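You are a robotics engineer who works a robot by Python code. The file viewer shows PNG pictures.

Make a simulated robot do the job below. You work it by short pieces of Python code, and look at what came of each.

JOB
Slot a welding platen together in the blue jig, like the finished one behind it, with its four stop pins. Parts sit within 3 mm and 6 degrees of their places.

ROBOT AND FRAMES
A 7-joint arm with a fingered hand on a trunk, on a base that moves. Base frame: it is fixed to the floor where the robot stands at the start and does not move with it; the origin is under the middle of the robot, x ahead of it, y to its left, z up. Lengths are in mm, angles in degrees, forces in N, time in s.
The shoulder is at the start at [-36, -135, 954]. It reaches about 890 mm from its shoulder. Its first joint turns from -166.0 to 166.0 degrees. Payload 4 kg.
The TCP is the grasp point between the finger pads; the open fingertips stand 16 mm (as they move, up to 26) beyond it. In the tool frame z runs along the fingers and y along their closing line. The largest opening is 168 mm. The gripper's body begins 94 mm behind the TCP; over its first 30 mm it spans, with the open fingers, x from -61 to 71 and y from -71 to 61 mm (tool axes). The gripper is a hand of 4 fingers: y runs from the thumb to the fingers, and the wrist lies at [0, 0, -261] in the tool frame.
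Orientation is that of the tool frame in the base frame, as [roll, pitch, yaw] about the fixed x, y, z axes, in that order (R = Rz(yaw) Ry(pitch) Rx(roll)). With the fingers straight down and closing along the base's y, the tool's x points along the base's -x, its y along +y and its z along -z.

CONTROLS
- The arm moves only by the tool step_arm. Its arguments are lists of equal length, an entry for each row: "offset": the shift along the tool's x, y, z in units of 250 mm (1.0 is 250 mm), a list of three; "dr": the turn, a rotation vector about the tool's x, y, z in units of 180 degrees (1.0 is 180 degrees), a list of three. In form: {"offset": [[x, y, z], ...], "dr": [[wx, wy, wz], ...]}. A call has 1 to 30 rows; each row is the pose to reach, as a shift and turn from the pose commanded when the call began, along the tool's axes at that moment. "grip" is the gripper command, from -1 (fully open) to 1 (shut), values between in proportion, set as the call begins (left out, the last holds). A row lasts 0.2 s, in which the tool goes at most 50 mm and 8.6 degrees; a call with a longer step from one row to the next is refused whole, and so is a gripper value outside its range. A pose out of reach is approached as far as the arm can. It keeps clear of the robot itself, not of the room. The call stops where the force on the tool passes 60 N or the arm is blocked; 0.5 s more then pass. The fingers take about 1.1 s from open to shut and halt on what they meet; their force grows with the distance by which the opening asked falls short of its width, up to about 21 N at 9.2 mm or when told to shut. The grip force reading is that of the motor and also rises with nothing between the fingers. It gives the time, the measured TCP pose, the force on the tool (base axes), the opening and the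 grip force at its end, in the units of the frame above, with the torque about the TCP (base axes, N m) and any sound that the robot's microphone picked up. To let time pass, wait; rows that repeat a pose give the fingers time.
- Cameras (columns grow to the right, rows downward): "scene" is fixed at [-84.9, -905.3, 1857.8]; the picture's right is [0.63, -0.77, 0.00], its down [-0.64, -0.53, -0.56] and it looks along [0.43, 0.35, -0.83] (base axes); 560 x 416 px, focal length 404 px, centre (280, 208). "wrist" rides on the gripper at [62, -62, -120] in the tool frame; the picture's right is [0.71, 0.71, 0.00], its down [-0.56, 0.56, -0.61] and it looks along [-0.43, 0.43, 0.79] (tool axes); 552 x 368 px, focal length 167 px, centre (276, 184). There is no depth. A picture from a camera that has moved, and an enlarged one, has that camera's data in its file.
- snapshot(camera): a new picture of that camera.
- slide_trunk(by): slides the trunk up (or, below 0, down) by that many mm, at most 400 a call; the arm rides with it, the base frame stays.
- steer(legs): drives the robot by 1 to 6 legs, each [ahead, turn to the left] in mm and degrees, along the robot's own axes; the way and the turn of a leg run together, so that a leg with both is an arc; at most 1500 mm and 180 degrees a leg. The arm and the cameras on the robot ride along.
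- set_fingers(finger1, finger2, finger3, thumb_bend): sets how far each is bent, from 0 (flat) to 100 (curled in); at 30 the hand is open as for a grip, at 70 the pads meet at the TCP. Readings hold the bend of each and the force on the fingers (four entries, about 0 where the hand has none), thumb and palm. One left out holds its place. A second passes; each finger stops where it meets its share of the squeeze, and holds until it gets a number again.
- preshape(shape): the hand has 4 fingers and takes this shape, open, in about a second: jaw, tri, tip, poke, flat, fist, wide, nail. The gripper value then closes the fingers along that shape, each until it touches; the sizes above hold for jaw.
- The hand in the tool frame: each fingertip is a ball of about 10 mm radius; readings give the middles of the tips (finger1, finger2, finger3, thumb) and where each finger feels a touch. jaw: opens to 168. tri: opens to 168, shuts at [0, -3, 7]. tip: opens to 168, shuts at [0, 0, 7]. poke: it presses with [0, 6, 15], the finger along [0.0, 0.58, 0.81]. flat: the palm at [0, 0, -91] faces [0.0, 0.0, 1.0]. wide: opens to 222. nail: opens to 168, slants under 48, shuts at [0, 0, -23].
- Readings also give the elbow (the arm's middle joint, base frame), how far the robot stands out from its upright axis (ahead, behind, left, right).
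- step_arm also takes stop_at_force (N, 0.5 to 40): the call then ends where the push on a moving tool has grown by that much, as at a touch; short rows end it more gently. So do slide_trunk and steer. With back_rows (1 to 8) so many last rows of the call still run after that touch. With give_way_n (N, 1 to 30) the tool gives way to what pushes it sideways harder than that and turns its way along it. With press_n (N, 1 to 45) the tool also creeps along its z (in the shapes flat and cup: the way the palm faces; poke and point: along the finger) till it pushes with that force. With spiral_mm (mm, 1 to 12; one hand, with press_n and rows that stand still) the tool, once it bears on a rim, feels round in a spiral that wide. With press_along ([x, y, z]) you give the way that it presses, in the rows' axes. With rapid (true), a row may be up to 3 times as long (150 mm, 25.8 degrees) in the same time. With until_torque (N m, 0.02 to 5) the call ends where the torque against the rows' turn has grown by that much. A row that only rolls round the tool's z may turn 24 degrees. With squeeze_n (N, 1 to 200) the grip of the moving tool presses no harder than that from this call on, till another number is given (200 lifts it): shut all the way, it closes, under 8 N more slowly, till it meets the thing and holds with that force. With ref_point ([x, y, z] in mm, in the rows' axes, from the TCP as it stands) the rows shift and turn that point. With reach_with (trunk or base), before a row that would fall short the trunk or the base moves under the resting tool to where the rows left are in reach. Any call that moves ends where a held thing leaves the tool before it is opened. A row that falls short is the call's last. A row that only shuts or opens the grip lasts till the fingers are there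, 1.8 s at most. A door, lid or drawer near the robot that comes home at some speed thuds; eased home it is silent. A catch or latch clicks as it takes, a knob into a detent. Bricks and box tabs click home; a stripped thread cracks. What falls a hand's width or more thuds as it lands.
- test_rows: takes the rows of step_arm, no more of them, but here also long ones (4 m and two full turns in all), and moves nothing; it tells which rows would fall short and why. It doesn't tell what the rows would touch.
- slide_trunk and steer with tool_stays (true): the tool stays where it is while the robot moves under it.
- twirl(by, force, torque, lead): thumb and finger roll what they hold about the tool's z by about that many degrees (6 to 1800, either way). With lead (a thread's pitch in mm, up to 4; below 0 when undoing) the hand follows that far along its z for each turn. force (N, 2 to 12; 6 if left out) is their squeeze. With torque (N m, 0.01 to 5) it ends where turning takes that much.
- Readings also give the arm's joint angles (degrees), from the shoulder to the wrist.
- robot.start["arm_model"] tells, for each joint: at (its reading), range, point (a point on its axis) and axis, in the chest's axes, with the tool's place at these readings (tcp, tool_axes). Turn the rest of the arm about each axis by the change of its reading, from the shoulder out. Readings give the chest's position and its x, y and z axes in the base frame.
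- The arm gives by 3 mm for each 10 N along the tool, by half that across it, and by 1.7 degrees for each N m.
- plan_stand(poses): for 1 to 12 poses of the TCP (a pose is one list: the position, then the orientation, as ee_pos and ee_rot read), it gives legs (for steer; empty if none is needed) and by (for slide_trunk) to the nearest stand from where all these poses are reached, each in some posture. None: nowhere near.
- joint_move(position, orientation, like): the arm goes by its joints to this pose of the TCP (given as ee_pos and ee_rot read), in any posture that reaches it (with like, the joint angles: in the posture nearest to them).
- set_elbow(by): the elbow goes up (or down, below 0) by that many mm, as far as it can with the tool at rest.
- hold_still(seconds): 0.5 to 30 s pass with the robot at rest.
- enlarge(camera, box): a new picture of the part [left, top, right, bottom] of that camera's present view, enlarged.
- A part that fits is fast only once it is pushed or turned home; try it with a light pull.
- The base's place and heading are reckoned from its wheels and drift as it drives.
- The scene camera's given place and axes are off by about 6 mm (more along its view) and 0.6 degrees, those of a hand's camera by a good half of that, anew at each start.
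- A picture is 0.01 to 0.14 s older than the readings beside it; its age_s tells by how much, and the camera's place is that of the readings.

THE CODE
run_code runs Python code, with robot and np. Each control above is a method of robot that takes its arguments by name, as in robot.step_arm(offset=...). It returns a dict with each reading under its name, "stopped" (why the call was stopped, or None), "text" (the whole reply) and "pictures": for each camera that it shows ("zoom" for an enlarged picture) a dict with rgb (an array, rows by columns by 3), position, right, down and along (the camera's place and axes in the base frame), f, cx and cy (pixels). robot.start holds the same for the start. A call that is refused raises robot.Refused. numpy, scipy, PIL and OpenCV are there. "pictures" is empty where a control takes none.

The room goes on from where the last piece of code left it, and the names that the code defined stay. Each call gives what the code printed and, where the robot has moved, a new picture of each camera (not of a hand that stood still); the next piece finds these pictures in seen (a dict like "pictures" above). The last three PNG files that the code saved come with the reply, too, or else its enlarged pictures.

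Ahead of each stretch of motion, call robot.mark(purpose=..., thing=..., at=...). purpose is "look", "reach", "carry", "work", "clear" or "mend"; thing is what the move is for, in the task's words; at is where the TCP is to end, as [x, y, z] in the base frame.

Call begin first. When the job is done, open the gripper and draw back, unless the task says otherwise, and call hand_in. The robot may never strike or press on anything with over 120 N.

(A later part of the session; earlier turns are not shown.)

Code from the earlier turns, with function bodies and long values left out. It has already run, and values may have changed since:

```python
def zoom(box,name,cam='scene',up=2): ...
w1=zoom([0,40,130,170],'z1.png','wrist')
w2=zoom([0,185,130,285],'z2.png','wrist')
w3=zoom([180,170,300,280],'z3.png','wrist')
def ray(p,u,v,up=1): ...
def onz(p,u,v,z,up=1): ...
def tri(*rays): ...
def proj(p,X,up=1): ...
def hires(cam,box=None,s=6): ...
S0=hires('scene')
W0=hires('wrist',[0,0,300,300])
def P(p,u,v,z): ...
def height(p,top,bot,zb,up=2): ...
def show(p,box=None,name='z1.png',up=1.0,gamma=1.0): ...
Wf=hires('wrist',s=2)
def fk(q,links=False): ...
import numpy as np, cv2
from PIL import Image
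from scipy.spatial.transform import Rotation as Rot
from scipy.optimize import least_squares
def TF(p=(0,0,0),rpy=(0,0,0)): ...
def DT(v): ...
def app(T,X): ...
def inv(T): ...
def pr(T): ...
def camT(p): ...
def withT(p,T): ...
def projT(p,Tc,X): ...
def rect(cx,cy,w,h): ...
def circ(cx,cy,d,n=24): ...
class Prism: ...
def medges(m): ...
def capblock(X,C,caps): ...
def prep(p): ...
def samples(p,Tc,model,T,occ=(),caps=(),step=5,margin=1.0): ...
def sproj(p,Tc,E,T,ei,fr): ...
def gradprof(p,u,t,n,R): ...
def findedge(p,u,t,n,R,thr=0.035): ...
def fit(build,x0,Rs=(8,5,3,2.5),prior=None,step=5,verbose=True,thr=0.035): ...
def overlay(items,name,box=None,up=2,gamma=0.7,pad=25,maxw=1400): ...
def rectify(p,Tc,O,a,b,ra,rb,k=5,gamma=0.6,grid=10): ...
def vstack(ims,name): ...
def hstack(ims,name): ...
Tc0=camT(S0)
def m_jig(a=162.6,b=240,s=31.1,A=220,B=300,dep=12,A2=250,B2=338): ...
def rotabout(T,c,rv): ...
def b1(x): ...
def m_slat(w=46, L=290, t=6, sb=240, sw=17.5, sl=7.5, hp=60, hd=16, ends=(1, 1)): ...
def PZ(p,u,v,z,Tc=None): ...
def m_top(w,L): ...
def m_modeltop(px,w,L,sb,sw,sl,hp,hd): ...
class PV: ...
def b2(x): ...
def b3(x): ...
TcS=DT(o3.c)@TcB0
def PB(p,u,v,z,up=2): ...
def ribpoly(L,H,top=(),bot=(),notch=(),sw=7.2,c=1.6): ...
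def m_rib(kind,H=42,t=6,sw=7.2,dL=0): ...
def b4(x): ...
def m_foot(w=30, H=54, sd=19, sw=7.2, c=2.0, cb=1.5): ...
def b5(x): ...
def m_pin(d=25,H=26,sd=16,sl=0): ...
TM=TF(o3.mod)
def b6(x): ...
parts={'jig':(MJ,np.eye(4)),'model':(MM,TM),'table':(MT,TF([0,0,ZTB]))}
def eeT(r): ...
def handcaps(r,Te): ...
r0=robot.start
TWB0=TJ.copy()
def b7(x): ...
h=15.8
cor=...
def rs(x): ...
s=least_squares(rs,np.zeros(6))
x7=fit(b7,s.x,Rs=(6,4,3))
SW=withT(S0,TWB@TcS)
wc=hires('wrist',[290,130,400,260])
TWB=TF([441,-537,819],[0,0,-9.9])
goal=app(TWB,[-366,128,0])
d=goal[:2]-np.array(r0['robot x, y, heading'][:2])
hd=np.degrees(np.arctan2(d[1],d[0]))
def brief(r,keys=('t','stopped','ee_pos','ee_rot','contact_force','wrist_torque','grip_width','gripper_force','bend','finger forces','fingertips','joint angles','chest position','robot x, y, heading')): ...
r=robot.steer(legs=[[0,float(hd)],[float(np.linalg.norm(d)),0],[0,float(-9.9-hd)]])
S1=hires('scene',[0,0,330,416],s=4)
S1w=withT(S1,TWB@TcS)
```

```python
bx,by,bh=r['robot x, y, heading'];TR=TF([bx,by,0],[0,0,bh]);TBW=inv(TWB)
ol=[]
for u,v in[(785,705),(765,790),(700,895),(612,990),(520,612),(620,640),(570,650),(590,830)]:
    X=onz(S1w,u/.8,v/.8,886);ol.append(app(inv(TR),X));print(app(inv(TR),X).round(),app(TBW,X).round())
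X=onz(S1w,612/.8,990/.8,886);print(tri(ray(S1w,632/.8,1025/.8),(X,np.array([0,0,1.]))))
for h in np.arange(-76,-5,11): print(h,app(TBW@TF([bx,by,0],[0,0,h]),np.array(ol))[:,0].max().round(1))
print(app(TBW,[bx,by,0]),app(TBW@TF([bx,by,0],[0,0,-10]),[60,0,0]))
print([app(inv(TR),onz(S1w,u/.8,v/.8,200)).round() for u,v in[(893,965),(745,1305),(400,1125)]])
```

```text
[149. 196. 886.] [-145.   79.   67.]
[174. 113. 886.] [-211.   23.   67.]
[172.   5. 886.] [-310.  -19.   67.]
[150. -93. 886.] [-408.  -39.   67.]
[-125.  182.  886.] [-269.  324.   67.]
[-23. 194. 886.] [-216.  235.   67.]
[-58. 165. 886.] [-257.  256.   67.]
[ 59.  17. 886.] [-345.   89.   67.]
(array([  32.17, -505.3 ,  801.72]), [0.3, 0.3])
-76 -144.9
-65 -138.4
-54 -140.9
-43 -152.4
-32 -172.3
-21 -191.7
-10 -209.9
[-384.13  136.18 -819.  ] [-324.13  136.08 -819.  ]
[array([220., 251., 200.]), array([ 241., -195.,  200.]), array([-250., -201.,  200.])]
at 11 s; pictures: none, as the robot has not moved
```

```python
c1=hires('scene',[180,190,270,330]);show(c1,None,'z1.png',1.4,0.8)
c2=hires('wrist',[270,140,380,270]);show(c2,None,'z2.png',1.4,0.8)
```

```text
at 11 s; pictures: z1.png, z2.png
```

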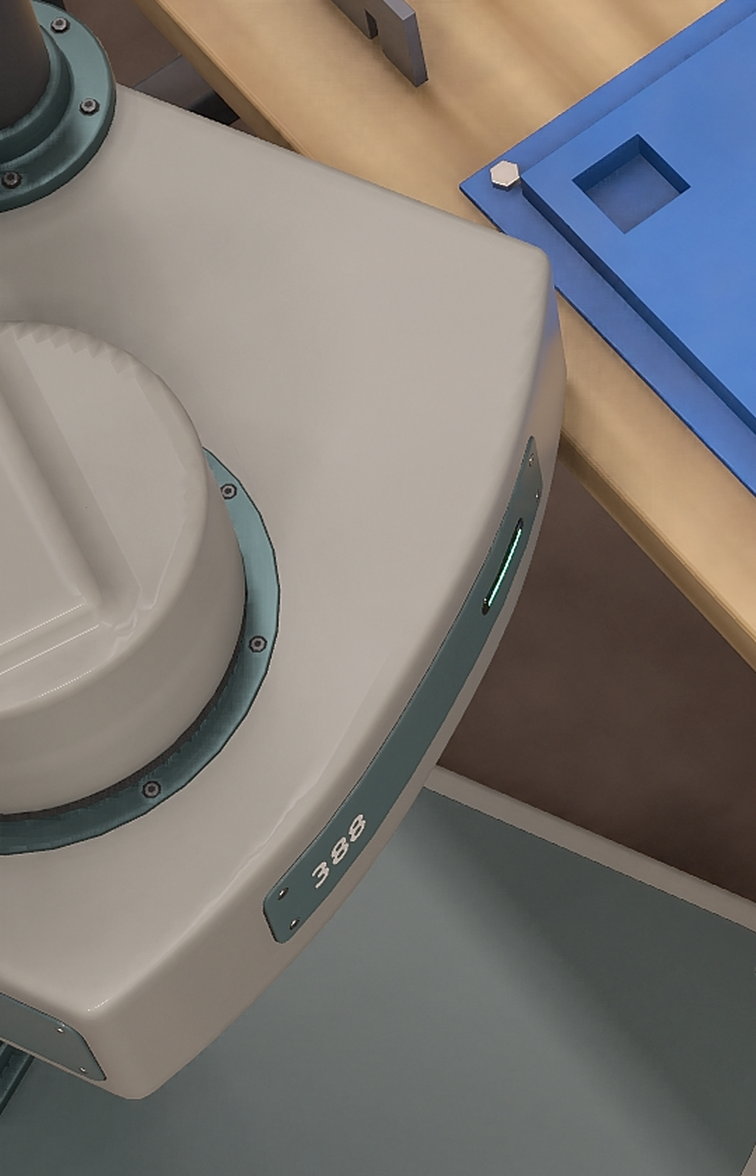

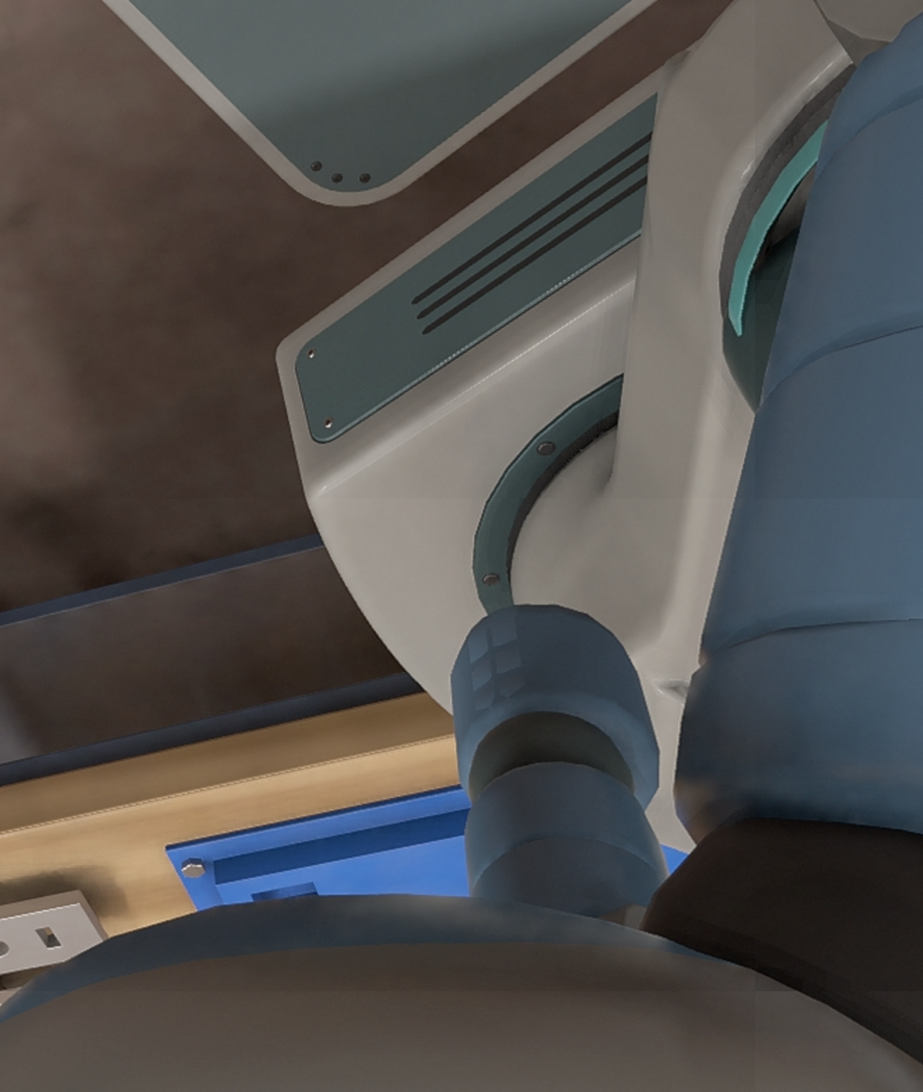

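```python
W1=hires('wrist',[0,200,360,340]);Te1=eeT(r);print(pr(inv(Te1)@camT(W1)))
def b8(x):
    TB=DT([x[0],x[1],x[2],x[4],x[5],x[3]])@TBW;Tc=TB@camT(W1);caps=handcaps(r,TB@Te1)
    return [(W1,Tc,*parts[k],[],caps) for k in('jig','model','slat0','slat1','table')]
show(W1,None,'z1.png',0.65,0.8);overlay(b8(np.zeros(6)),'z2.png')
for a,b in[((60,1028),(328,423)),((83,1069),(312,353)),((152,789),(546,448)),((257,643),(490,579))]:
    X,e=tri(ray(withT(c1,TWB@TcS),*a,1.4),ray(c2,*b,1.4));print(X,e,app(inv(TR),X))
```

```text
[  59.51  -60.56 -119.    -37.89    0.19   44.98]
[  22.62 -491.09  853.28] [2.0, 2.0] [134.38 -98.82 853.28]
[  22.42 -490.83  815.94] [1.9, 1.9] [134.07 -98.95 815.94]
[ 103.95 -437.6   816.31] [0.7, 0.7] [102.15  -6.97 816.31]
[ 143.13 -460.89  848.59] [19.5, 19.5] [134.23  25.41 848.59]
at 11 s; pictures: z1.png, z2.png
```

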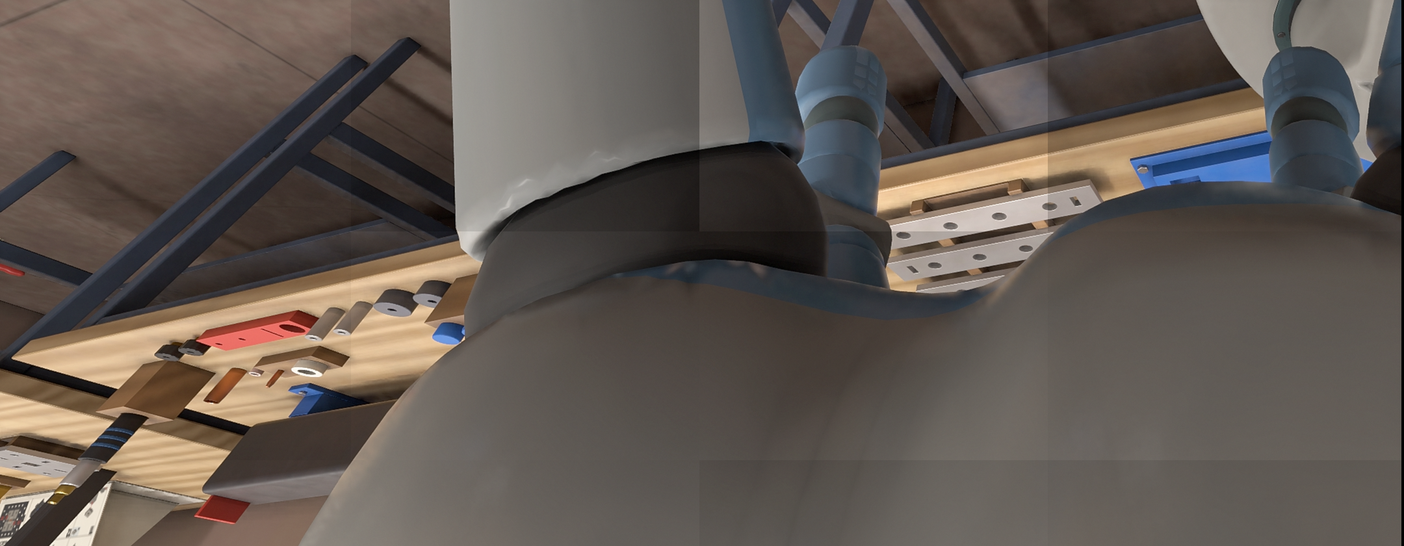

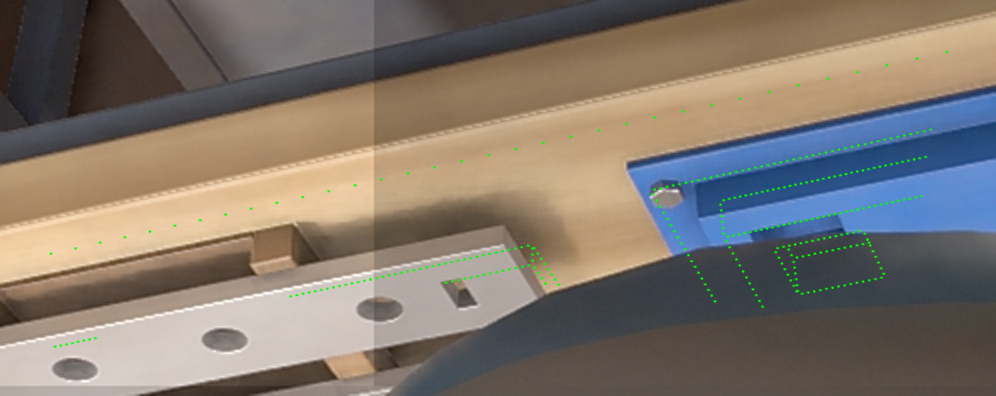

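```python
it=b8(np.zeros(6));U=np.concatenate([sproj(i[0],i[1],medges(i[2]),i[3],*samples(i[0],i[1],i[2],i[3],i[4],i[5],3,0.3))[0] for i in it if len(samples(i[0],i[1],i[2],i[3],i[4],i[5],3,0.3)[0])])
l,t=int(U[:,0].min()-25),int(U[:,1].min()-25)
cor=[((l+627/2,t+163/2),(-124.75,-170.5,-14)),((l+380/2,t+309/2),(-100,-270,3.85)),((l+225/2,t+340/2),(-100,-330,3.85)),((l+75/2,t+369/2),(-100,-390,3.85)),((l+698/2,t+217/2),(-109.85,-149.85,0)),((935/.65,265/.65),(-23,-450,3.85)),((980/.65,257/.65),(-23,-390,3.85))]
def rs(x):
    Tc=DT([x[0],x[1],x[2],x[4],x[5],x[3]])@TBW@camT(W1);return np.r_[np.concatenate([projT(W1,Tc,X)-np.array(u) for u,X in cor]),x[4:]*5,x[2]*0.5]
s=least_squares(rs,np.zeros(6));print(s.x,s.fun)
x8=fit(b8,s.x,Rs=(5,3,3),prior=lambda x:np.r_[x[4:]*5,x[2]*0.5]);print(x8,fit.sd);overlay(b8(x8),'z2.png')
TBW1=DT([x8[0],x8[1],x8[2],x8[4],x8[5],x8[3]])@TBW;TRB=TBW1@TR;print('robot in B',pr(TRB))
for a,b in[((60,1028),(328,423)),((83,1069),(312,353)),((152,789),(490,579))]:
    X,e=tri(ray(withT(c1,TcS),*a,1.4),ray(withT(c2,TBW1@camT(c2)),*b,1.4));print(X,e,app(inv(TRB),X))
cB=withT(c1,TcS);zt=X[2]-3
for nm,uv in[('left corner',(545,252)),('front',(440,640)),('right corner',(100,1008)),('left side',(130,88))]:
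    X=onz(cB,*uv,zt,1.4);print(nm,X,app(inv(TRB),X))
X=onz(cB,100,1008,zt,1.4);print('bottom',tri(ray(cB,138,1099,1.4),(X,np.array([0,0,1.]))))
```

```text
[16.    5.63 -1.3   1.03  0.15 -0.03] [-0.87  2.17  0.03 -0.96 -0.15 -0.83 -0.13 -0.24  0.71 -0.78  0.31  0.59  0.15 -0.09  0.74 -0.16 -0.65]
  fit: [(121, 149, 0.31), (104, 104, 0.13), (33, 33, 2.08)]
[15.38  6.31 -3.06  1.22  0.08  0.23] [3.79 1.4  2.34 0.55 0.35 0.33]
robot in B [-374.88  135.4  -820.31   -0.18    0.17  -64.88]
[-419.51  -30.6    48.68] [0.3, 0.3] [ 128.77 -113.56  869.04]
[-419.63  -30.5    12.55] [0.6, 0.6] [ 128.75 -113.52  832.91]
[-357.41    4.35   70.85] [0.0, 0.0] [123.43 -42.57 891.41]
left corner [-145.46   80.21   67.85] [144.74 181.54 889.16]
front [-259.71  -12.18   67.85] [179.88  38.88 888.82]
right corner [-408.16  -41.81   67.85] [ 143.69 -108.11  888.26]
left side [-213.4   229.9    67.85] [-19.64 183.58 888.68]
bottom (array([-409.72,  -41.62,   -9.62]), [1.6, 1.6])
at 11 s; pictures: z2.png
```

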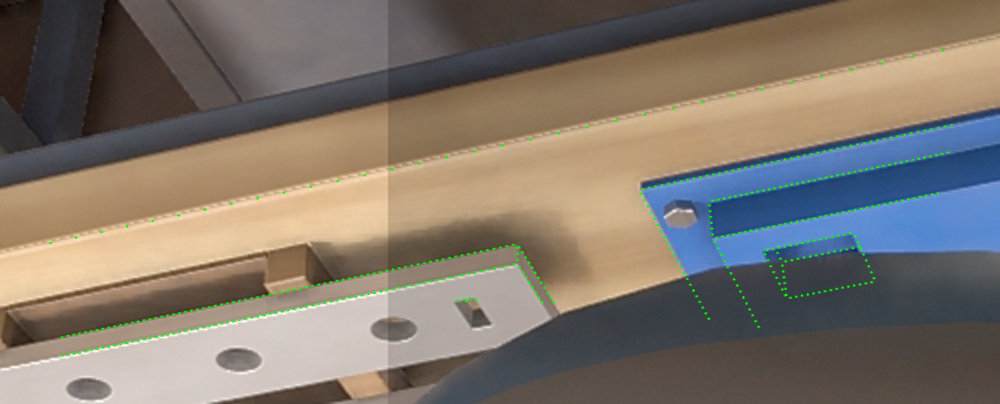

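```python
robot.mark(purpose='reach',thing='feet (stand at the jig)',at=app(TWB,[-325,-178,263]).tolist())
r=robot.steer(legs=[[0,64.5]]);print(r['text'])
```

```text
t: 14.3
ee_pos: [80.6, -653.9, 1082.4]
ee_rot: [180.0, 0.0, 169.1]
contact_force: [0.5, 0.4, -0.1]
wrist_torque: [-0.02, 0.0, -0.01]
grip_width: 168.0
gripper_force: 0.0
shape: jaw
bend: [30.0, 30.0, 30.0, 30.0]
finger forces: [0.0, 0.0, 0.0, 0.0, 0.0, 0.1]
fingertips: [[92.7, 0.3, 7.1], [0.3, 93.1, 7.1], [-93.0, 0.0, 7.1], [-0.3, -92.5, 6.7]]
joint angles: [125.3, -41.8, -20.0, 110.0, -66.1, 90.0, -107.4]
elbow: [30.3, -406.9, 1307.2]
trunk travel left (down, up): [-533.0, 57.0]
robot x, y, heading: [85.6, -336.0, -10.7]
stands out: [264.0, 261.0, 267.0, 418.0]
chest position: [86.2, -337.2, 1049.1]
chest axes: [[0.9821, -0.1882, 0.0001], [0.1882, 0.9821, 0.0], [-0.0001, 0.0, 1.0]]
stops so far: 2
at 14 s; pictures: scene, wrist
```

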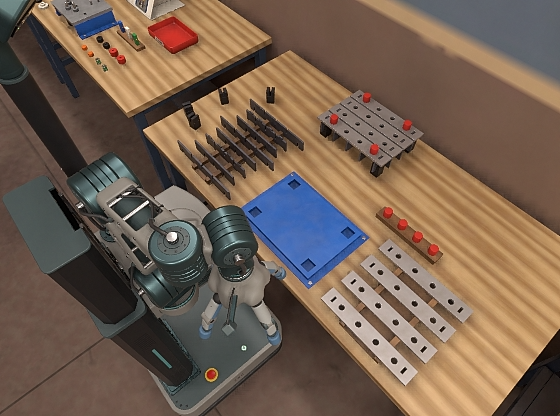

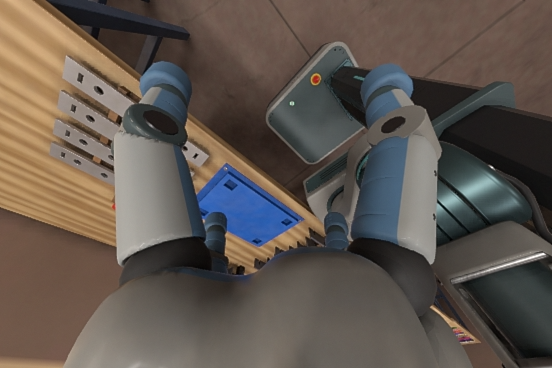

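```python
lib2=r'''
from scipy.optimize import minimize
def gradimg(p,sg):
    k=('G',sg)
    if k not in p:
        L=prep(p);ds=2 if sg>=2 else 1
        if ds>1: L=cv2.resize(L,None,fx=1/ds,fy=1/ds,interpolation=cv2.INTER_AREA)
        gx=cv2.Sobel(L,cv2.CV_32F,1,0)/8;gy=cv2.Sobel(L,cv2.CV_32F,0,1)/8
        m=np.sqrt((gx*gx+gy*gy).sum(2))+1e-6;w=np.minimum(m,0.08)/m**2
        J=np.stack([(gx*gx).sum(2)*w,(gx*gy).sum(2)*w,(gy*gy).sum(2)*w],2)
        p[k]=(cv2.GaussianBlur(J,(0,0),sg/ds),ds)
    return p[k]
def coarse(build,x0,span,sgs=(6,3),n=400,step=10,seed=0):
    x0=np.array(x0,float);span=np.array(span,float);rng=np.random.default_rng(seed)
    A=[]
    for p,Tc,m,T,occ,caps in build(x0):
        ei,fr=samples(p,Tc,m,T,occ,caps,step)
        if len(ei)==0: A.append(None);continue
        E=medges(m);u,t,nn=sproj(p,Tc,E,T,ei,fr)
        A.append((E[ei,0]+(E[ei,1]-E[ei,0])*fr[:,None],np.stack([nn[:,0]**2-nn[:,1]**2,4*nn[:,0]*nn[:,1],nn[:,1]**2-nn[:,0]**2],1)))
    N=sum(len(a[0]) for a in A if a is not None)
    def score(y,sg):
        s=0
        for it,a in zip(build(x0+y*span),A):
            if a is None: continue
            p,Tc,m,T=it[:4];G,ds=gradimg(p,sg);u=(projT(p,Tc,app(T,a[0]))/ds-0.5).astype(np.float32)
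            s+=(cv2.remap(G,u[None,:,0],u[None,:,1],cv2.INTER_LINEAR)[0]*a[1]).sum()
        return -s/N*100
    Y=np.vstack([np.zeros(len(x0)),rng.uniform(-1,1,(n,len(x0)))]);sc=np.array([score(y,sgs[0]) for y in Y]);out=[]
    for y in Y[np.argsort(sc)[:5]]:
        for sg in sgs:
            s=minimize(score,y,args=(sg,),method='Nelder-Mead',options=dict(initial_simplex=np.vstack([y,y+np.eye(len(y))*0.03*sg]),xatol=.01,fatol=.002,maxfev=200));y=s.x
        out.append((s.fun,y))
    out.sort(key=lambda a:a[0]);print('  coarse',[round(-a[0],2) for a in out])
    return x0+out[0][1]*span
'''
open('lib2.py','w').write(lib2);exec(lib2)
def occl(k): return [parts[q] for q in parts if q!=k and q not in('table','model') and np.linalg.norm(parts[q][1][:2,3]-parts[k][1][:2,3])<260]
W2=hires('wrist',[0,0,360,300]);Te2=eeT(r);print(pr(inv(Te2)@camT(W2)))
def b9(x):
    x=np.r_[x,np.zeros(6-len(x))]
    c=app(TBW1,Te2[:3,3]);TB=TF(x[[0,1,3]])@rotabout(TBW1,c,[x[4],x[5],x[2]]);b9.TB=TB
    Tc=TB@camT(W2);caps=handcaps(r,TB@Te2)
    return [(W2,Tc,*parts[k],[],caps) for k in('jig','slat0','slat1','slat2','slat3','table')]
xc=coarse(b9,np.zeros(4),[20,20,2.5,4],sgs=(10,5,3),n=800);print(xc)
x9=fit(b9,np.r_[xc,0,0],Rs=(6,4,3));print(x9,fit.sd);overlay(b9(x9),'z1.png')
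TBW2=b9.TB.copy();print(pr(TBW2),'robot in B',pr(TBW2@TF([*r['robot x, y, heading'][:2],0],[0,0,r['robot x, y, heading'][2]])),'tcp',pr(TBW2@Te2))
```

```text
[  61.98  -61.53 -119.8   -37.84    0.02   44.89]
  coarse [np.float64(5.02), np.float64(5.02), np.float64(5.02), np.float64(5.02), np.float64(5.02)]
[-10.96   3.18  -0.94   3.23]
  fit: [(641, 663, 0.33), (290, 342, 0.22), (271, 332, 0.2), (287, 324, 0.31), (316, 319, 0.28), (86, 88, 1.2)]
[-11.88   0.31  -0.73   1.73   0.2   -0.22] [0.11 0.31 0.02 0.19 0.03 0.02]
[-523.89  455.93 -816.14    0.28   -0.04   10.39] robot in B [-379.07  140.89 -817.7     0.28    0.01   -0.31] tcp [-326.5  -177.97  263.15  179.72   -0.01  179.49]
at 14 s; pictures: z1.png
```

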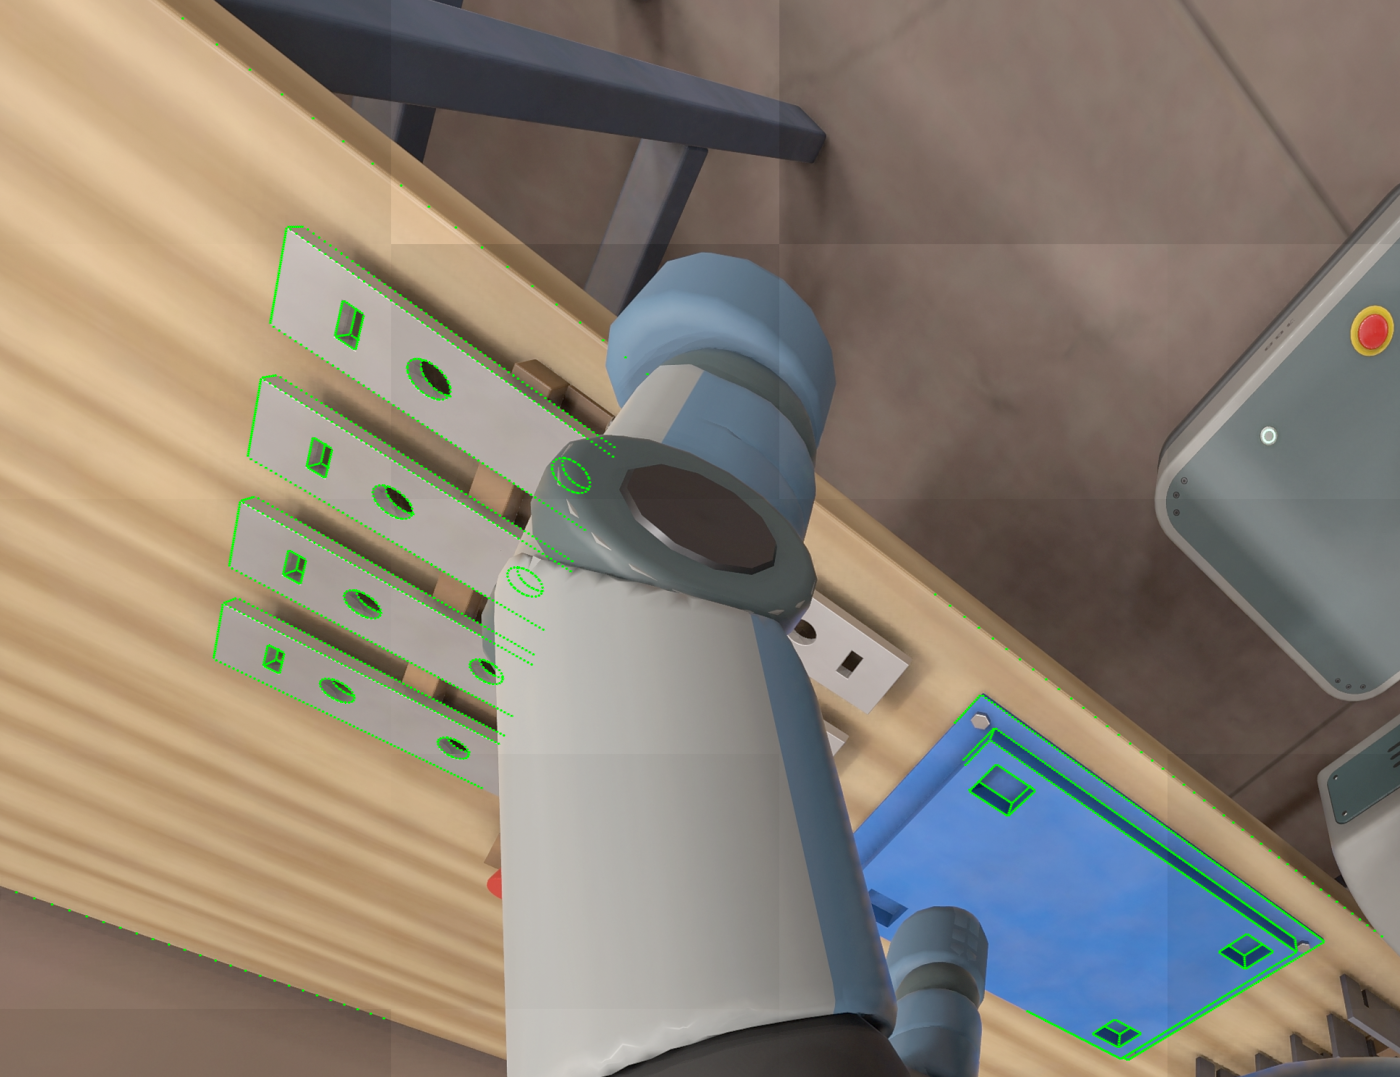

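```python
lib3=r'''
from scipy.spatial.transform import Slerp
def TP(p,psi): return TF(p,[180,0,psi])
def rows_of(T0,Ts):
    off=[];dr=[]
    for T in Ts:
        D=inv(T0)@T;off.append((D[:3,3]/250).tolist());dr.append((Rot.from_matrix(D[:3,:3]).as_rotvec()/np.pi).tolist())
    return dict(offset=off,dr=dr)
def path(T0,wps,vmax=46,wmax=8.0,acc=16,rad=45,vend=None,vstart=None):
    """wps: list of poses (4x4); corners are rounded; returns a pose for each row"""
    Ts=[T0]+list(wps);n=len(Ts)
    Pp=np.array([T[:3,3] for T in Ts]);Rs=Rot.from_matrix([T[:3,:3] for T in Ts]);sl=Slerp(np.arange(n),Rs)
    L=np.maximum(np.linalg.norm(np.diff(Pp,axis=0),axis=1),1e-3)
    Q=np.c_[Pp,np.arange(n)];pts=[Q[0]]
    for i in range(1,n-1):
        rr=rad[i-1] if np.ndim(rad) else rad
        a=Q[i]+(Q[i-1]-Q[i])*min(0.5,rr/L[i-1]);b=Q[i]+(Q[i+1]-Q[i])*min(0.5,rr/L[i])
        pts+=list(np.linspace(pts[-1],a,40)[1:]);t=np.linspace(0,1,30)[1:,None];pts+=list((1-t)**2*a+2*t*(1-t)*Q[i]+t*t*b)
    pts+=list(np.linspace(pts[-1],Q[-1],60)[1:]);pts=np.array(pts);pts[:,3]=np.clip(pts[:,3],0,n-1)
    R=sl(pts[:,3]);da=np.degrees((R[:-1].inv()*R[1:]).magnitude())
    ds=np.maximum(np.linalg.norm(np.diff(pts[:,:3],axis=0),axis=1),da*vmax/wmax)+1e-9;s=np.r_[0,np.cumsum(ds)]
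    ve=vend if vend is not None else 4;vs=vstart if vstart is not None else 6
    v=np.minimum(vmax,np.minimum(np.sqrt(vs**2+2*acc*s),np.sqrt(ve**2+2*acc*(s[-1]-s))))
    t=np.r_[0,np.cumsum(ds/((v[1:]+v[:-1])/2))];N=max(1,int(np.ceil(t[-1])));out=[]
    for tt in np.linspace(0,t[-1],N+1)[1:]:
        q=np.array([np.interp(tt,t,pts[:,k]) for k in range(4)]);T=np.eye(4);T[:3,3]=q[:3];T[:3,:3]=sl(min(q[3],n-1)).as_matrix();out.append(T)
    return out
'''
open('lib3.py','w').write(lib3);exec(lib3)
cur=TBW2@Te2
def test(wps,T0=None):
    t=robot.test_rows(**rows_of(cur if T0 is None else T0,wps));print(t['text'])
test([TP([-120,-100,230],165),TP([-20,250,190],125),TP([-5,564,110],98.6),TP([-5,564,40],98.6),TP([-5,564,110],98.6),TP([81,-120,90],90),TP([81,-120,40],90),TP([81,-120,110],90),TP([290,486,110],133),TP([290,486,40],133),TP([290,486,110],133),TP([-81,120,100],90),TP([-81,120,40],90)])
test([TP([-120,-100,230],165),TP([100,-200,150],100),TP([214,-324,100],90),TP([214,-324,30],90),TP([214,-324,100],90),TP([-81,90,130],90),TP([-81,0,130],90),TP([131,-360,100],90),TP([131,-360,10],90)])
```

```text
would fall short: row 1, 2, 3, 4, 5, 6, 7, 8, 9, 10, 11, 12, 13 (row 1: the arm would meet the robot's body; short by 37.0 mm and 2.0 degrees; another posture of the arm reaches the last pose; with reach_with the robot looks for a place from which the rows are in reach)
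fingertips at the last pose, as now bent (base frame): [[391.0, -314.0, 851.0], [466.0, -423.0, 851.0], [358.0, -497.0, 852.0], [283.0, -389.0, 851.0]]
would fall short: row 1 (row 1: the arm would meet the robot's body; short by 37.0 mm and 2.0 degrees; another posture of the arm reaches the last pose; with reach_with the robot looks for a place from which the rows are in reach)
fingertips at the last pose, as now bent (base frame): [[514.0, -825.0, 823.0], [588.0, -933.0, 824.0], [480.0, -1008.0, 824.0], [405.0, -899.0, 824.0]]
at 14 s; pictures: scene, wrist
```

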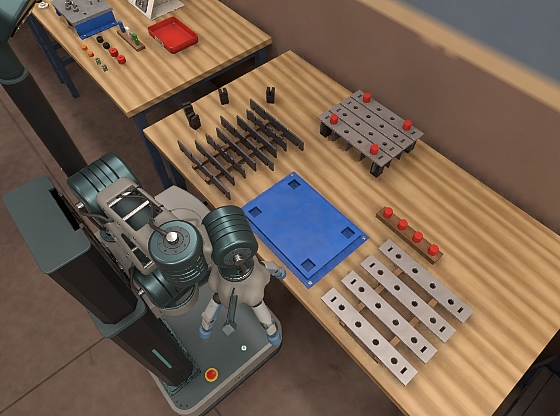

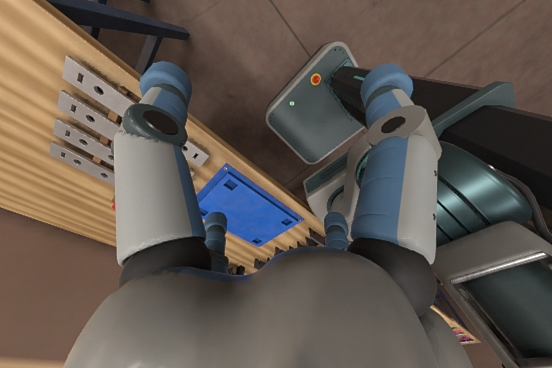

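```python
def test(wps,T0=None):
    t=robot.test_rows(**rows_of(cur if T0 is None else T0,wps));print(t['text'].split('\nfingertips')[0]);return t
for w1_,w2_ in[([-60,-230,200],[90,50,170]),([0,-200,180],[120,150,150]),([-120,-240,170],[60,0,150]),([60,-200,170],[180,150,150])]:
    print(w1_,w2_)
    t=test([TP(w1_,160),TP(w2_,135),TP([-5,564,110],98.6),TP([-5,564,40],98.6),TP([-5,564,110],98.6),TP([81,-120,90],90),TP([81,-120,40],90),TP([81,-120,110],90),TP([290,486,110],133)])
print(t.keys())
```

```text
[-60, -230, 200] [90, 50, 170]
every row is in reach
[0, -200, 180] [120, 150, 150]
every row is in reach
[-120, -240, 170] [60, 0, 150]
every row is in reach
[60, -200, 170] [180, 150, 150]
every row is in reach
dict_keys(['stopped', 'text', 'every row is in reach', 'fingertips at the last pose, as now bent (base frame)', 'pictures'])
at 14 s; pictures: scene, wrist
```

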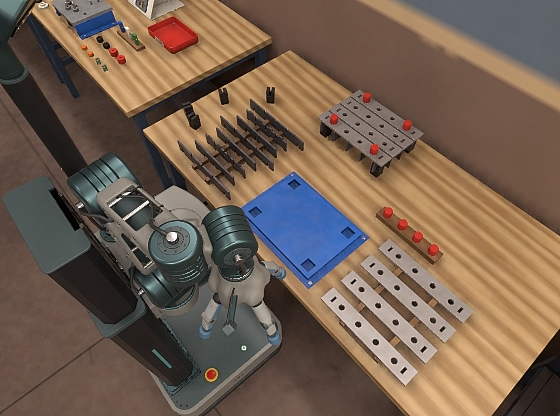

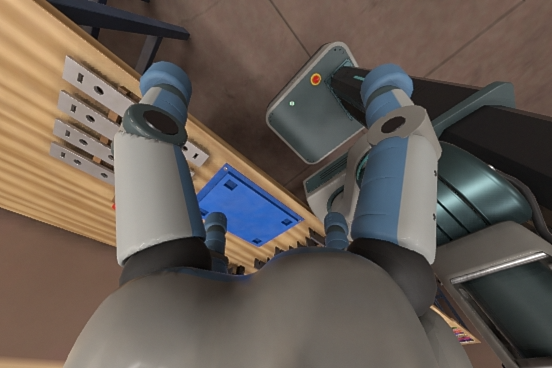

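```python
pre=[TP([-100,-235,180],162),TP([70,20,150],135)]
def dn(p,psi,h=70): return [TP([p[0],p[1],p[2]+h],psi),TP(p,psi),TP([p[0],p[1],p[2]+h],psi)]
print('NL via foot0');test(pre+dn([-5,564,40],98.6)+dn([-81,120,42],90)+dn([11,624,40],76)+dn([-81,-120,42],90))
print('NR, NL');test(pre+dn([-5,564,40],98.6)+dn([-81,-120,42],90)+dn([11,624,40],76)+dn([-81,120,42],90))
print('foot3');test(pre+dn([290,486,40],133)+dn([81,120,42],90)+dn([153,600,40],157))
print('rib0');test(pre+dn([-107,360,30],90)+dn([-54,0,62],90)+dn([-17,360,30],90)+dn([0,120,62],180))
print('slat');test(pre+dn([-100,-360,15],90,100)+dn([-81,0,85],90,40)+dn([214,-324,25],90,100)+dn([-81,90,95],90,50))
```

```text
NL via foot0
every row is in reach
NR, NL
every row is in reach
foot3
every row is in reach
rib0
would fall short: row 3, 6 (row 3: the arm would meet the robot's body; short by 11.0 mm and 1.0 degrees; another posture of the arm reaches the last pose; with reach_with the robot looks for a place from which the rows are in reach)
slat
would fall short: row 11 (row 11: the arm can't take that pose from this posture; short by 11.0 mm and 0.0 degrees; another posture of the arm reaches the last pose; with reach_with the robot looks for a place from which the rows are in reach)
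at 14 s; pictures: scene, wrist
```

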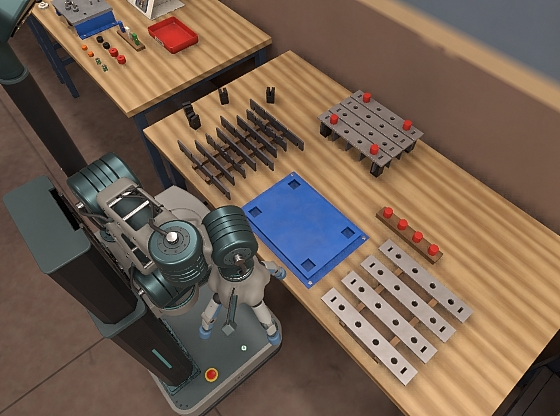

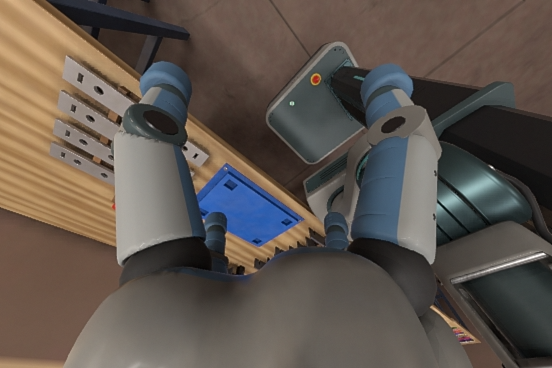

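```python
LOG=[]
def gv(w): return float(np.clip(1-2*w/168,-1,1))
def toW(p): return app(inv(TBW2),p).round(1).tolist()
def mark(purpose,thing,p): robot.mark(purpose=purpose,thing=thing,at=toW(np.asarray(p,float)[:3] if np.ndim(p)==1 else p[:3,3]))
def rep(r):
    print('t',r['t'],'stop:',r['stopped'],'| tcpB',pr(TBW2@eeT(r)),'| F',(TBW2[:3,:3]@r['contact_force']).round(1),'Tq',r['wrist_torque'],'| w',r['grip_width'],'gf',r['gripper_force'],r['finger forces'])
    print('   tips',r['fingertips'],'bend',r['bend'],'q',r['joint angles'],'chest z',r['chest position'][2])
def run(Ts,check=True,**kw):
    """Ts: poses in the bench frame, reckoned from cur"""
    global cur,r
    rows=rows_of(cur,Ts)
    if check:
        t=robot.test_rows(**rows)
        if 'every row is in reach' not in t['text']: raise RuntimeError(t['text'])
    r=robot.step_arm(**rows,**kw);LOG.append(r['text'])
    prev=cur;cur=Ts[-1].copy()
    rep(r);return r
Ts=path(cur,[TP([-90,-235,185],162),TP([75,20,150],135),TP([5,500,120],100),TP([-5,563.8,93],98.6)],rad=[110,150,40],vmax=48)
print(len(Ts));test(Ts)
mark('reach','foot',[-5,564,93])
r=robot.preshape(shape='tip');rep(r)
run(Ts,grip=gv(50));print(r['text'])
```

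```text
25
every row is in reach
t 15.2 stop: None | tcpB [-326.91 -177.94  263.15  179.72   -0.01  179.49] | F [-0.2 -0.   0.5] Tq [-0.04, -0.02, 0.0] | w 168.0 gf 0.0 [0.0, 0.0, 0.0, 0.1, 0.0, 0.0]
   tips [[122.9, -1.1, -12.0], [0.3, 93.1, 7.1], [-122.6, -0.3, -11.2], [-0.3, -92.5, 6.7]] bend [6.0, 30.0, 6.0, 30.0] q [125.3, -41.8, -20.0, 110.0, -66.1, 90.0, -107.4] chest z 1049.1
t 21.0 stop: None | tcpB [ -7.29 562.89  95.62 179.97   0.12  98.49] | F [-0.4  0.1 -1.2] Tq [0.01, 0.01, -0.01] | w 51.5 gf 0.1 [0.1, 0.0, 0.0, 0.0, 0.0, 0.1]
   tips [[123.7, 0.0, -12.2], [0.0, 34.7, 5.3], [-123.4, 0.2, -12.0], [-0.6, -34.9, 6.4]] bend [5.0, 58.0, 5.0, 58.0] q [-57.0, 3.5, 14.9, 107.3, 0.5, 58.0, 44.0] chest z 1049.5
t: 21.0
ee_pos: [528.1, 16.4, 911.3]
ee_rot: [-180.0, 0.4, 88.1]
contact_force: [-0.4, 0.2, -1.2]
wrist_torque: [0.01, 0.01, -0.01]
grip_width: 51.5
gripper_force: 0.1
shape: tip
bend: [5.0, 58.0, 5.0, 58.0]
finger forces: [0.1, 0.0, 0.0, 0.0, 0.0, 0.1]
fingertips: [[123.7, 0.0, -12.2], [0.0, 34.7, 5.3], [-123.4, 0.2, -12.0], [-0.6, -34.9, 6.4]]
joint angles: [-57.0, 3.5, 14.9, 107.3, 0.5, 58.0, 44.0]
elbow: [336.6, -161.8, 1295.9]
joints allow a turn about the tool's z of: [140.0, -230.0]
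trunk travel left (down, up): [-533.0, 57.0]
robot x, y, heading: [85.6, -335.9, -10.8]
stands out: [449.0, 261.0, 567.0, 267.0]
chest position: [86.0, -336.9, 1049.5]
chest axes: [[0.982, -0.1891, 0.0001], [0.1891, 0.982, -0.0002], [0.0, 0.0002, 1.0]]
stops so far: 2
at 21 s; pictures: scene, wrist
```

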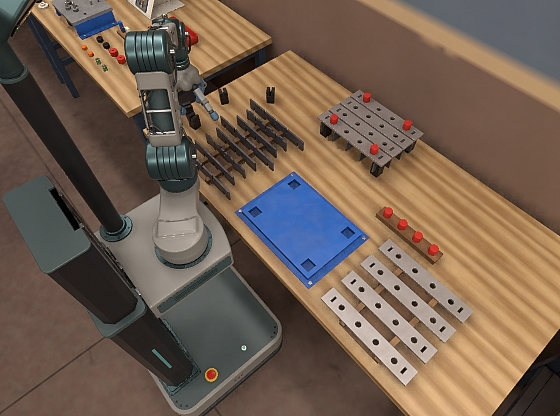

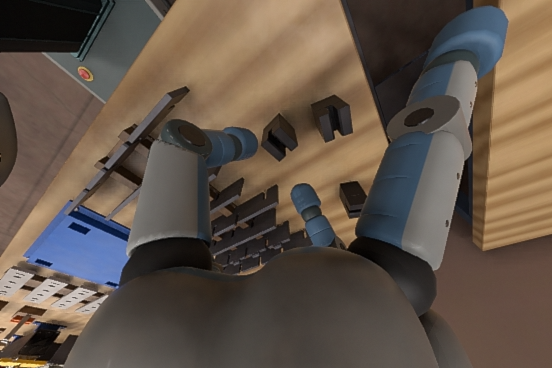

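```python
def handcaps(r,Te):
    caps=[]
    for tip,d in zip(r['fingertips'],[(1,0),(0,1),(-1,0),(0,-1)]):
        tip=np.array(tip,float);d=np.array([*d,0.]);base=d*47+[0,0,-104]
        # two links, knuckle bowed outward
        l1,l2=72,48;v=tip-base;D=np.linalg.norm(v);e=v/D;a=min(l1,(l1*l1-l2*l2+D*D)/(2*D));h=np.sqrt(max(0,l1*l1-a*a))
        n=d-e*(d@e);n/=np.linalg.norm(n);kn=base+e*a+n*h
        caps+=[(app(Te,tip),app(Te,kn),13,16),(app(Te,kn),app(Te,base),16,18)]
    caps.append((app(Te,[0,0,-125]),app(Te,[0,0,-260]),45,50))
    return caps
XC=TF([62,-62,-120],[-37.84,0.05,45.0])
VIEWS=[]
def wrist(box=None):
    p=hires('wrist',box or [0,0,552,300]);p['r']=r;return p
def locate(p,Te,names,free=(),span=None,Rs=(6,4,3,2.5),ov='z1.png'):
    """camera pose in the bench frame; Te is the guess of the tool pose"""
    rr=p['r']
    def b(x):
        x=np.r_[x,np.zeros(6-len(x))];T=Te@DT(x[[0,1,2,4,5,3]]);b.T=T;Tc=T@XC;caps=handcaps(rr,T)
        return [(p,Tc,*parts[k],occl(k)+list(free),caps) for k in names]
    x=np.zeros(4)
    if span is not None: x=coarse(b,x,span,sgs=(8,4),n=300)
    x=fit(b,np.r_[x,0,0],Rs=Rs,prior=lambda x:x*0.05);it=b(x)
    if ov: overlay(it,ov)
    print('  tool by eye',pr(b.T),'sd',fit.sd);return b.T.copy()
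W3=wrist();print(pr(inv(eeT(r))@camT(W3)))
T3=locate(W3,TBW2@eeT(r),['jig','foot0','foot1','foot2']+['rib%d'%i for i in range(8)],span=[7,7,5,1])
show(W3,[1100,400,2400,1600],'z2.png',1,0.7)
```

```text
[  62.51  -60.23 -118.14  -37.98    0.     45.  ]
  coarse [np.float64(4.42), np.float64(4.42), np.float64(4.42), np.float64(4.42), np.float64(4.42)]
  fit: [(526, 535, 0.63), (461, 497, 0.82), (537, 547, 0.5), (266, 277, 0.69), (820, 872, 0.27), (162, 164, 0.62), (92, 96, 0.51), (277, 309, 0.45), (275, 289, 0.71), (371, 397, 0.98), (108, 188, 1.44)]
  tool by eye [ -1.8  555.96  91.37 179.83   0.2   98.98] sd [0.03 0.03 0.05 0.01 0.02 0.01]
at 21 s; pictures: z1.png, z2.png
```

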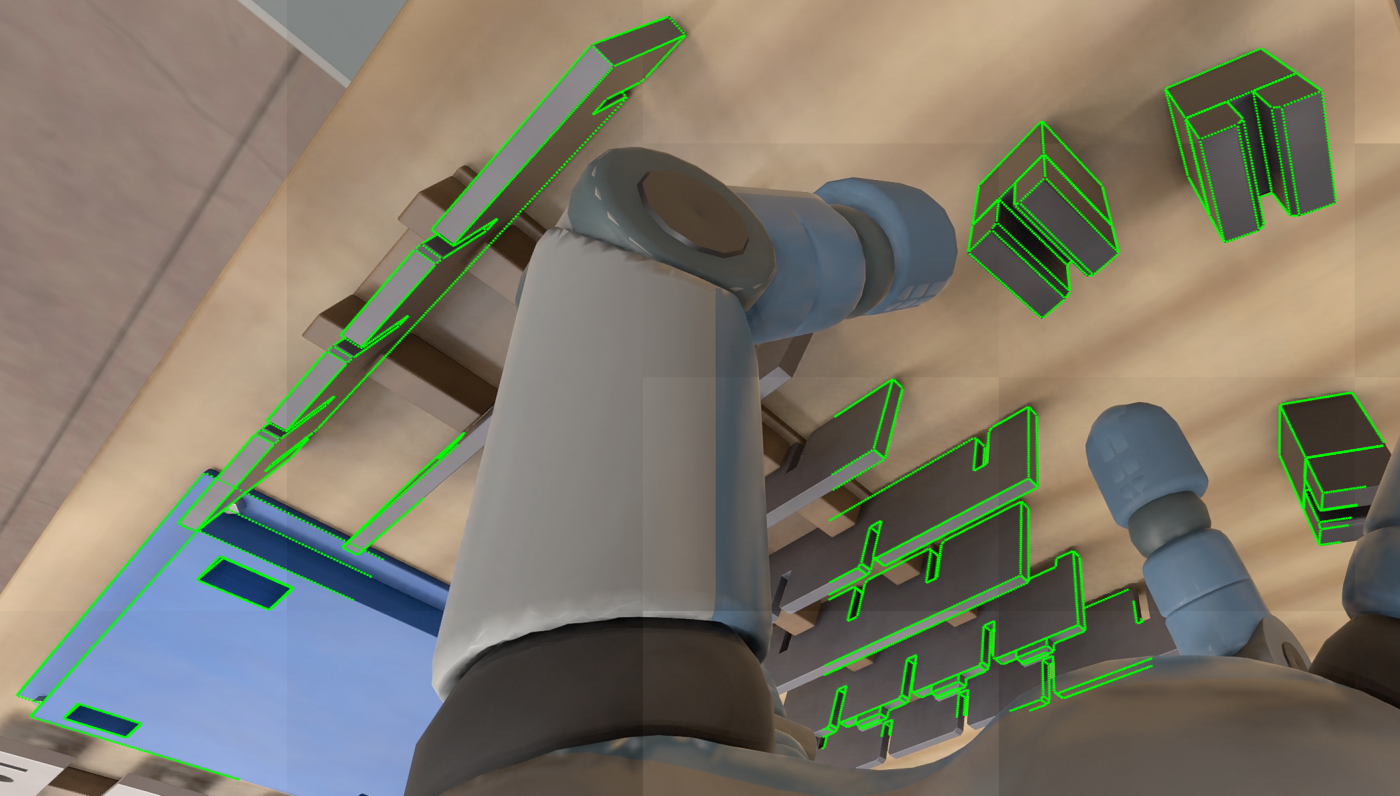

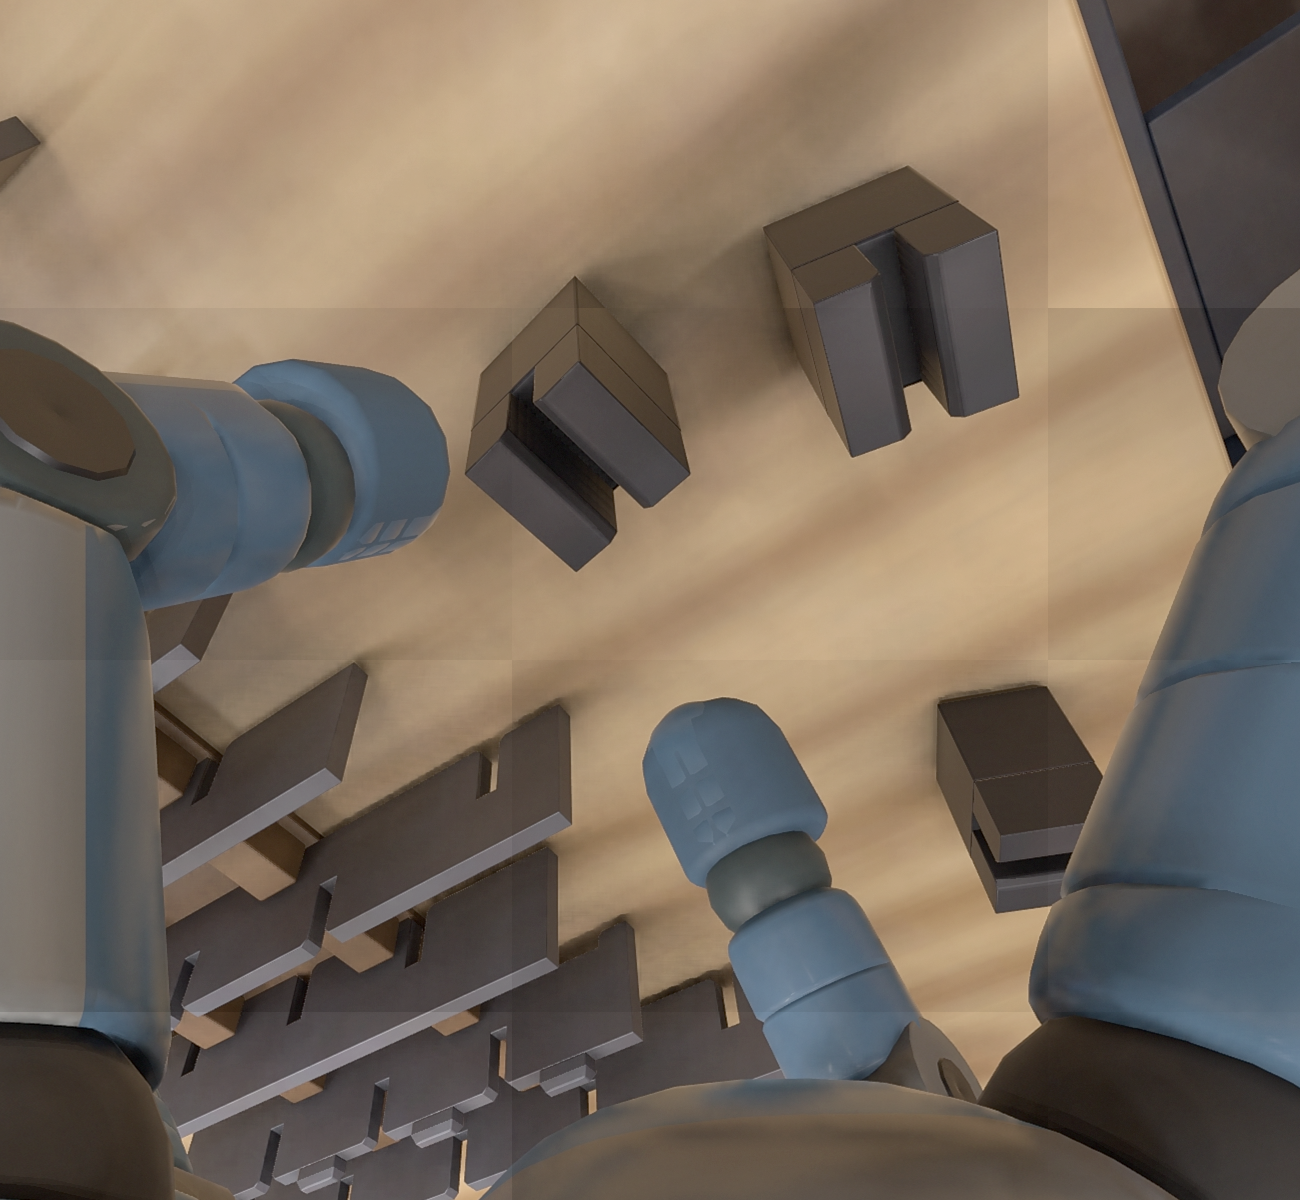

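```python
DIRS=np.array([(1,0,0),(0,1,0),(-1,0,0),(0,-1,0)],float)
def tipsurf(c,d,al,R,lf,lb,rf,rb=2.0):
    a=np.array([0,0,1.])*np.cos(np.radians(al))+d*np.sin(np.radians(al));e1=np.cross(a,np.cross(d,[0,0,1.]));e1/=np.linalg.norm(e1);e2=np.cross(a,e1)
    th=np.linspace(0,np.pi/2,7)
    prof=np.r_[np.c_[lf-rf+rf*np.sin(th),R-rf+rf*np.cos(th)],np.c_[-lb+rb-rb*np.sin(th[::2]),R-rb+rb*np.cos(th[::2])]]
    ph=np.arange(48)*2*np.pi/48
    return (c+prof[:,0,None,None]*a+prof[:,1,None,None]*(np.cos(ph)[:,None]*e1+np.sin(ph)[:,None]*e2)).reshape(-1,3),a
W2['r']={'fingertips':r0['fingertips']}
obs=[(W2,3,0),(W2,1,0),(W2,2,0),(Wf,0,0),(W3,3,1),(W3,1,1),(W3,0,2)]
Wf['r']=W2['r']
pvt=PV(c=np.zeros(6),s=[10.5,9,12,6],al=[0,-30,25])
def tipU(x,p,i,k):
    o=pvt(x);Tc=TF(o.c[:3])@XC@DT(np.r_[0,0,0,o.c[3:]]);c=np.array(p['r']['fingertips'][i],float)
    S,a=tipsurf(c,DIRS[i],o.al[k],*o.s);return projT(p,Tc,S),projT(p,Tc,np.array([c,c+a*5]))
def tipov(x,name):
    ims=[]
    for p,i,k in obs:
        U,ax=tipU(x,p,i,k);h=cv2.convexHull(U.astype(np.float32))[:,0];c=ax[0];s=int(np.ptp(h,axis=0).max()*0.8)
        M=np.array([[175/s,0,175-175/s*c[0]],[0,175/s,175-175/s*c[1]]]);im=cv2.warpAffine(p['rgb'],M,(350,350));im=(255*(im/255.)**.7).astype(np.uint8)
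        cv2.polylines(im,[((h-0.5)@M[:,:2].T+M[:,2]).astype(np.int32)],True,(0,255,0),1);ims.append(im)
    ims.append(np.zeros_like(ims[0]));Image.fromarray(np.vstack([np.hstack(ims[:4]),np.hstack(ims[4:8])])).save(name)
tipov(pvt.x0,'z1.png')
```

```text
Traceback (most recent call last):
  File "code32", line 12, in <module>
    pvt=PV(c=np.zeros(6),s=[10.5,9,12,6],al=[0,-30,25])
TypeError: PV.__init__() got multiple values for argument 's'
at 21 s; pictures: none, as the robot has not moved
```

```python
pvt=PV(c=np.zeros(6),sh=[10.5,9,12,6],al=[0,-30,25])
def tipU(x,p,i,k):
    o=pvt(x);Tc=TF(o.c[:3])@XC@DT(np.r_[0,0,0,o.c[3:]]);c=np.array(p['r']['fingertips'][i],float)
    S,a=tipsurf(c,DIRS[i],o.al[k],*o.sh);return projT(p,Tc,S),projT(p,Tc,np.array([c,c+a*5]))
def tipov(x,name):
    ims=[]
    for p,i,k in obs:
        U,ax=tipU(x,p,i,k);h=cv2.convexHull(U.astype(np.float32))[:,0];c=ax[0];s=int(np.ptp(h,axis=0).max()*0.8)
        M=np.array([[175/s,0,175-175/s*c[0]],[0,175/s,175-175/s*c[1]]]);im=cv2.warpAffine(p['rgb'],M,(350,350));im=(255*(im/255.)**.7).astype(np.uint8)
        cv2.polylines(im,[((h-0.5)@M[:,:2].T+M[:,2]).astype(np.int32)],True,(0,255,0),1);ims.append(im)
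    while len(ims)<8: ims.append(np.zeros_like(ims[0]))
    Image.fromarray(np.vstack([np.hstack(ims[:4]),np.hstack(ims[4:8])])).save(name)
tipov(pvt.x0,'z1.png')
```

```text
at 21 s; pictures: z1.png
```

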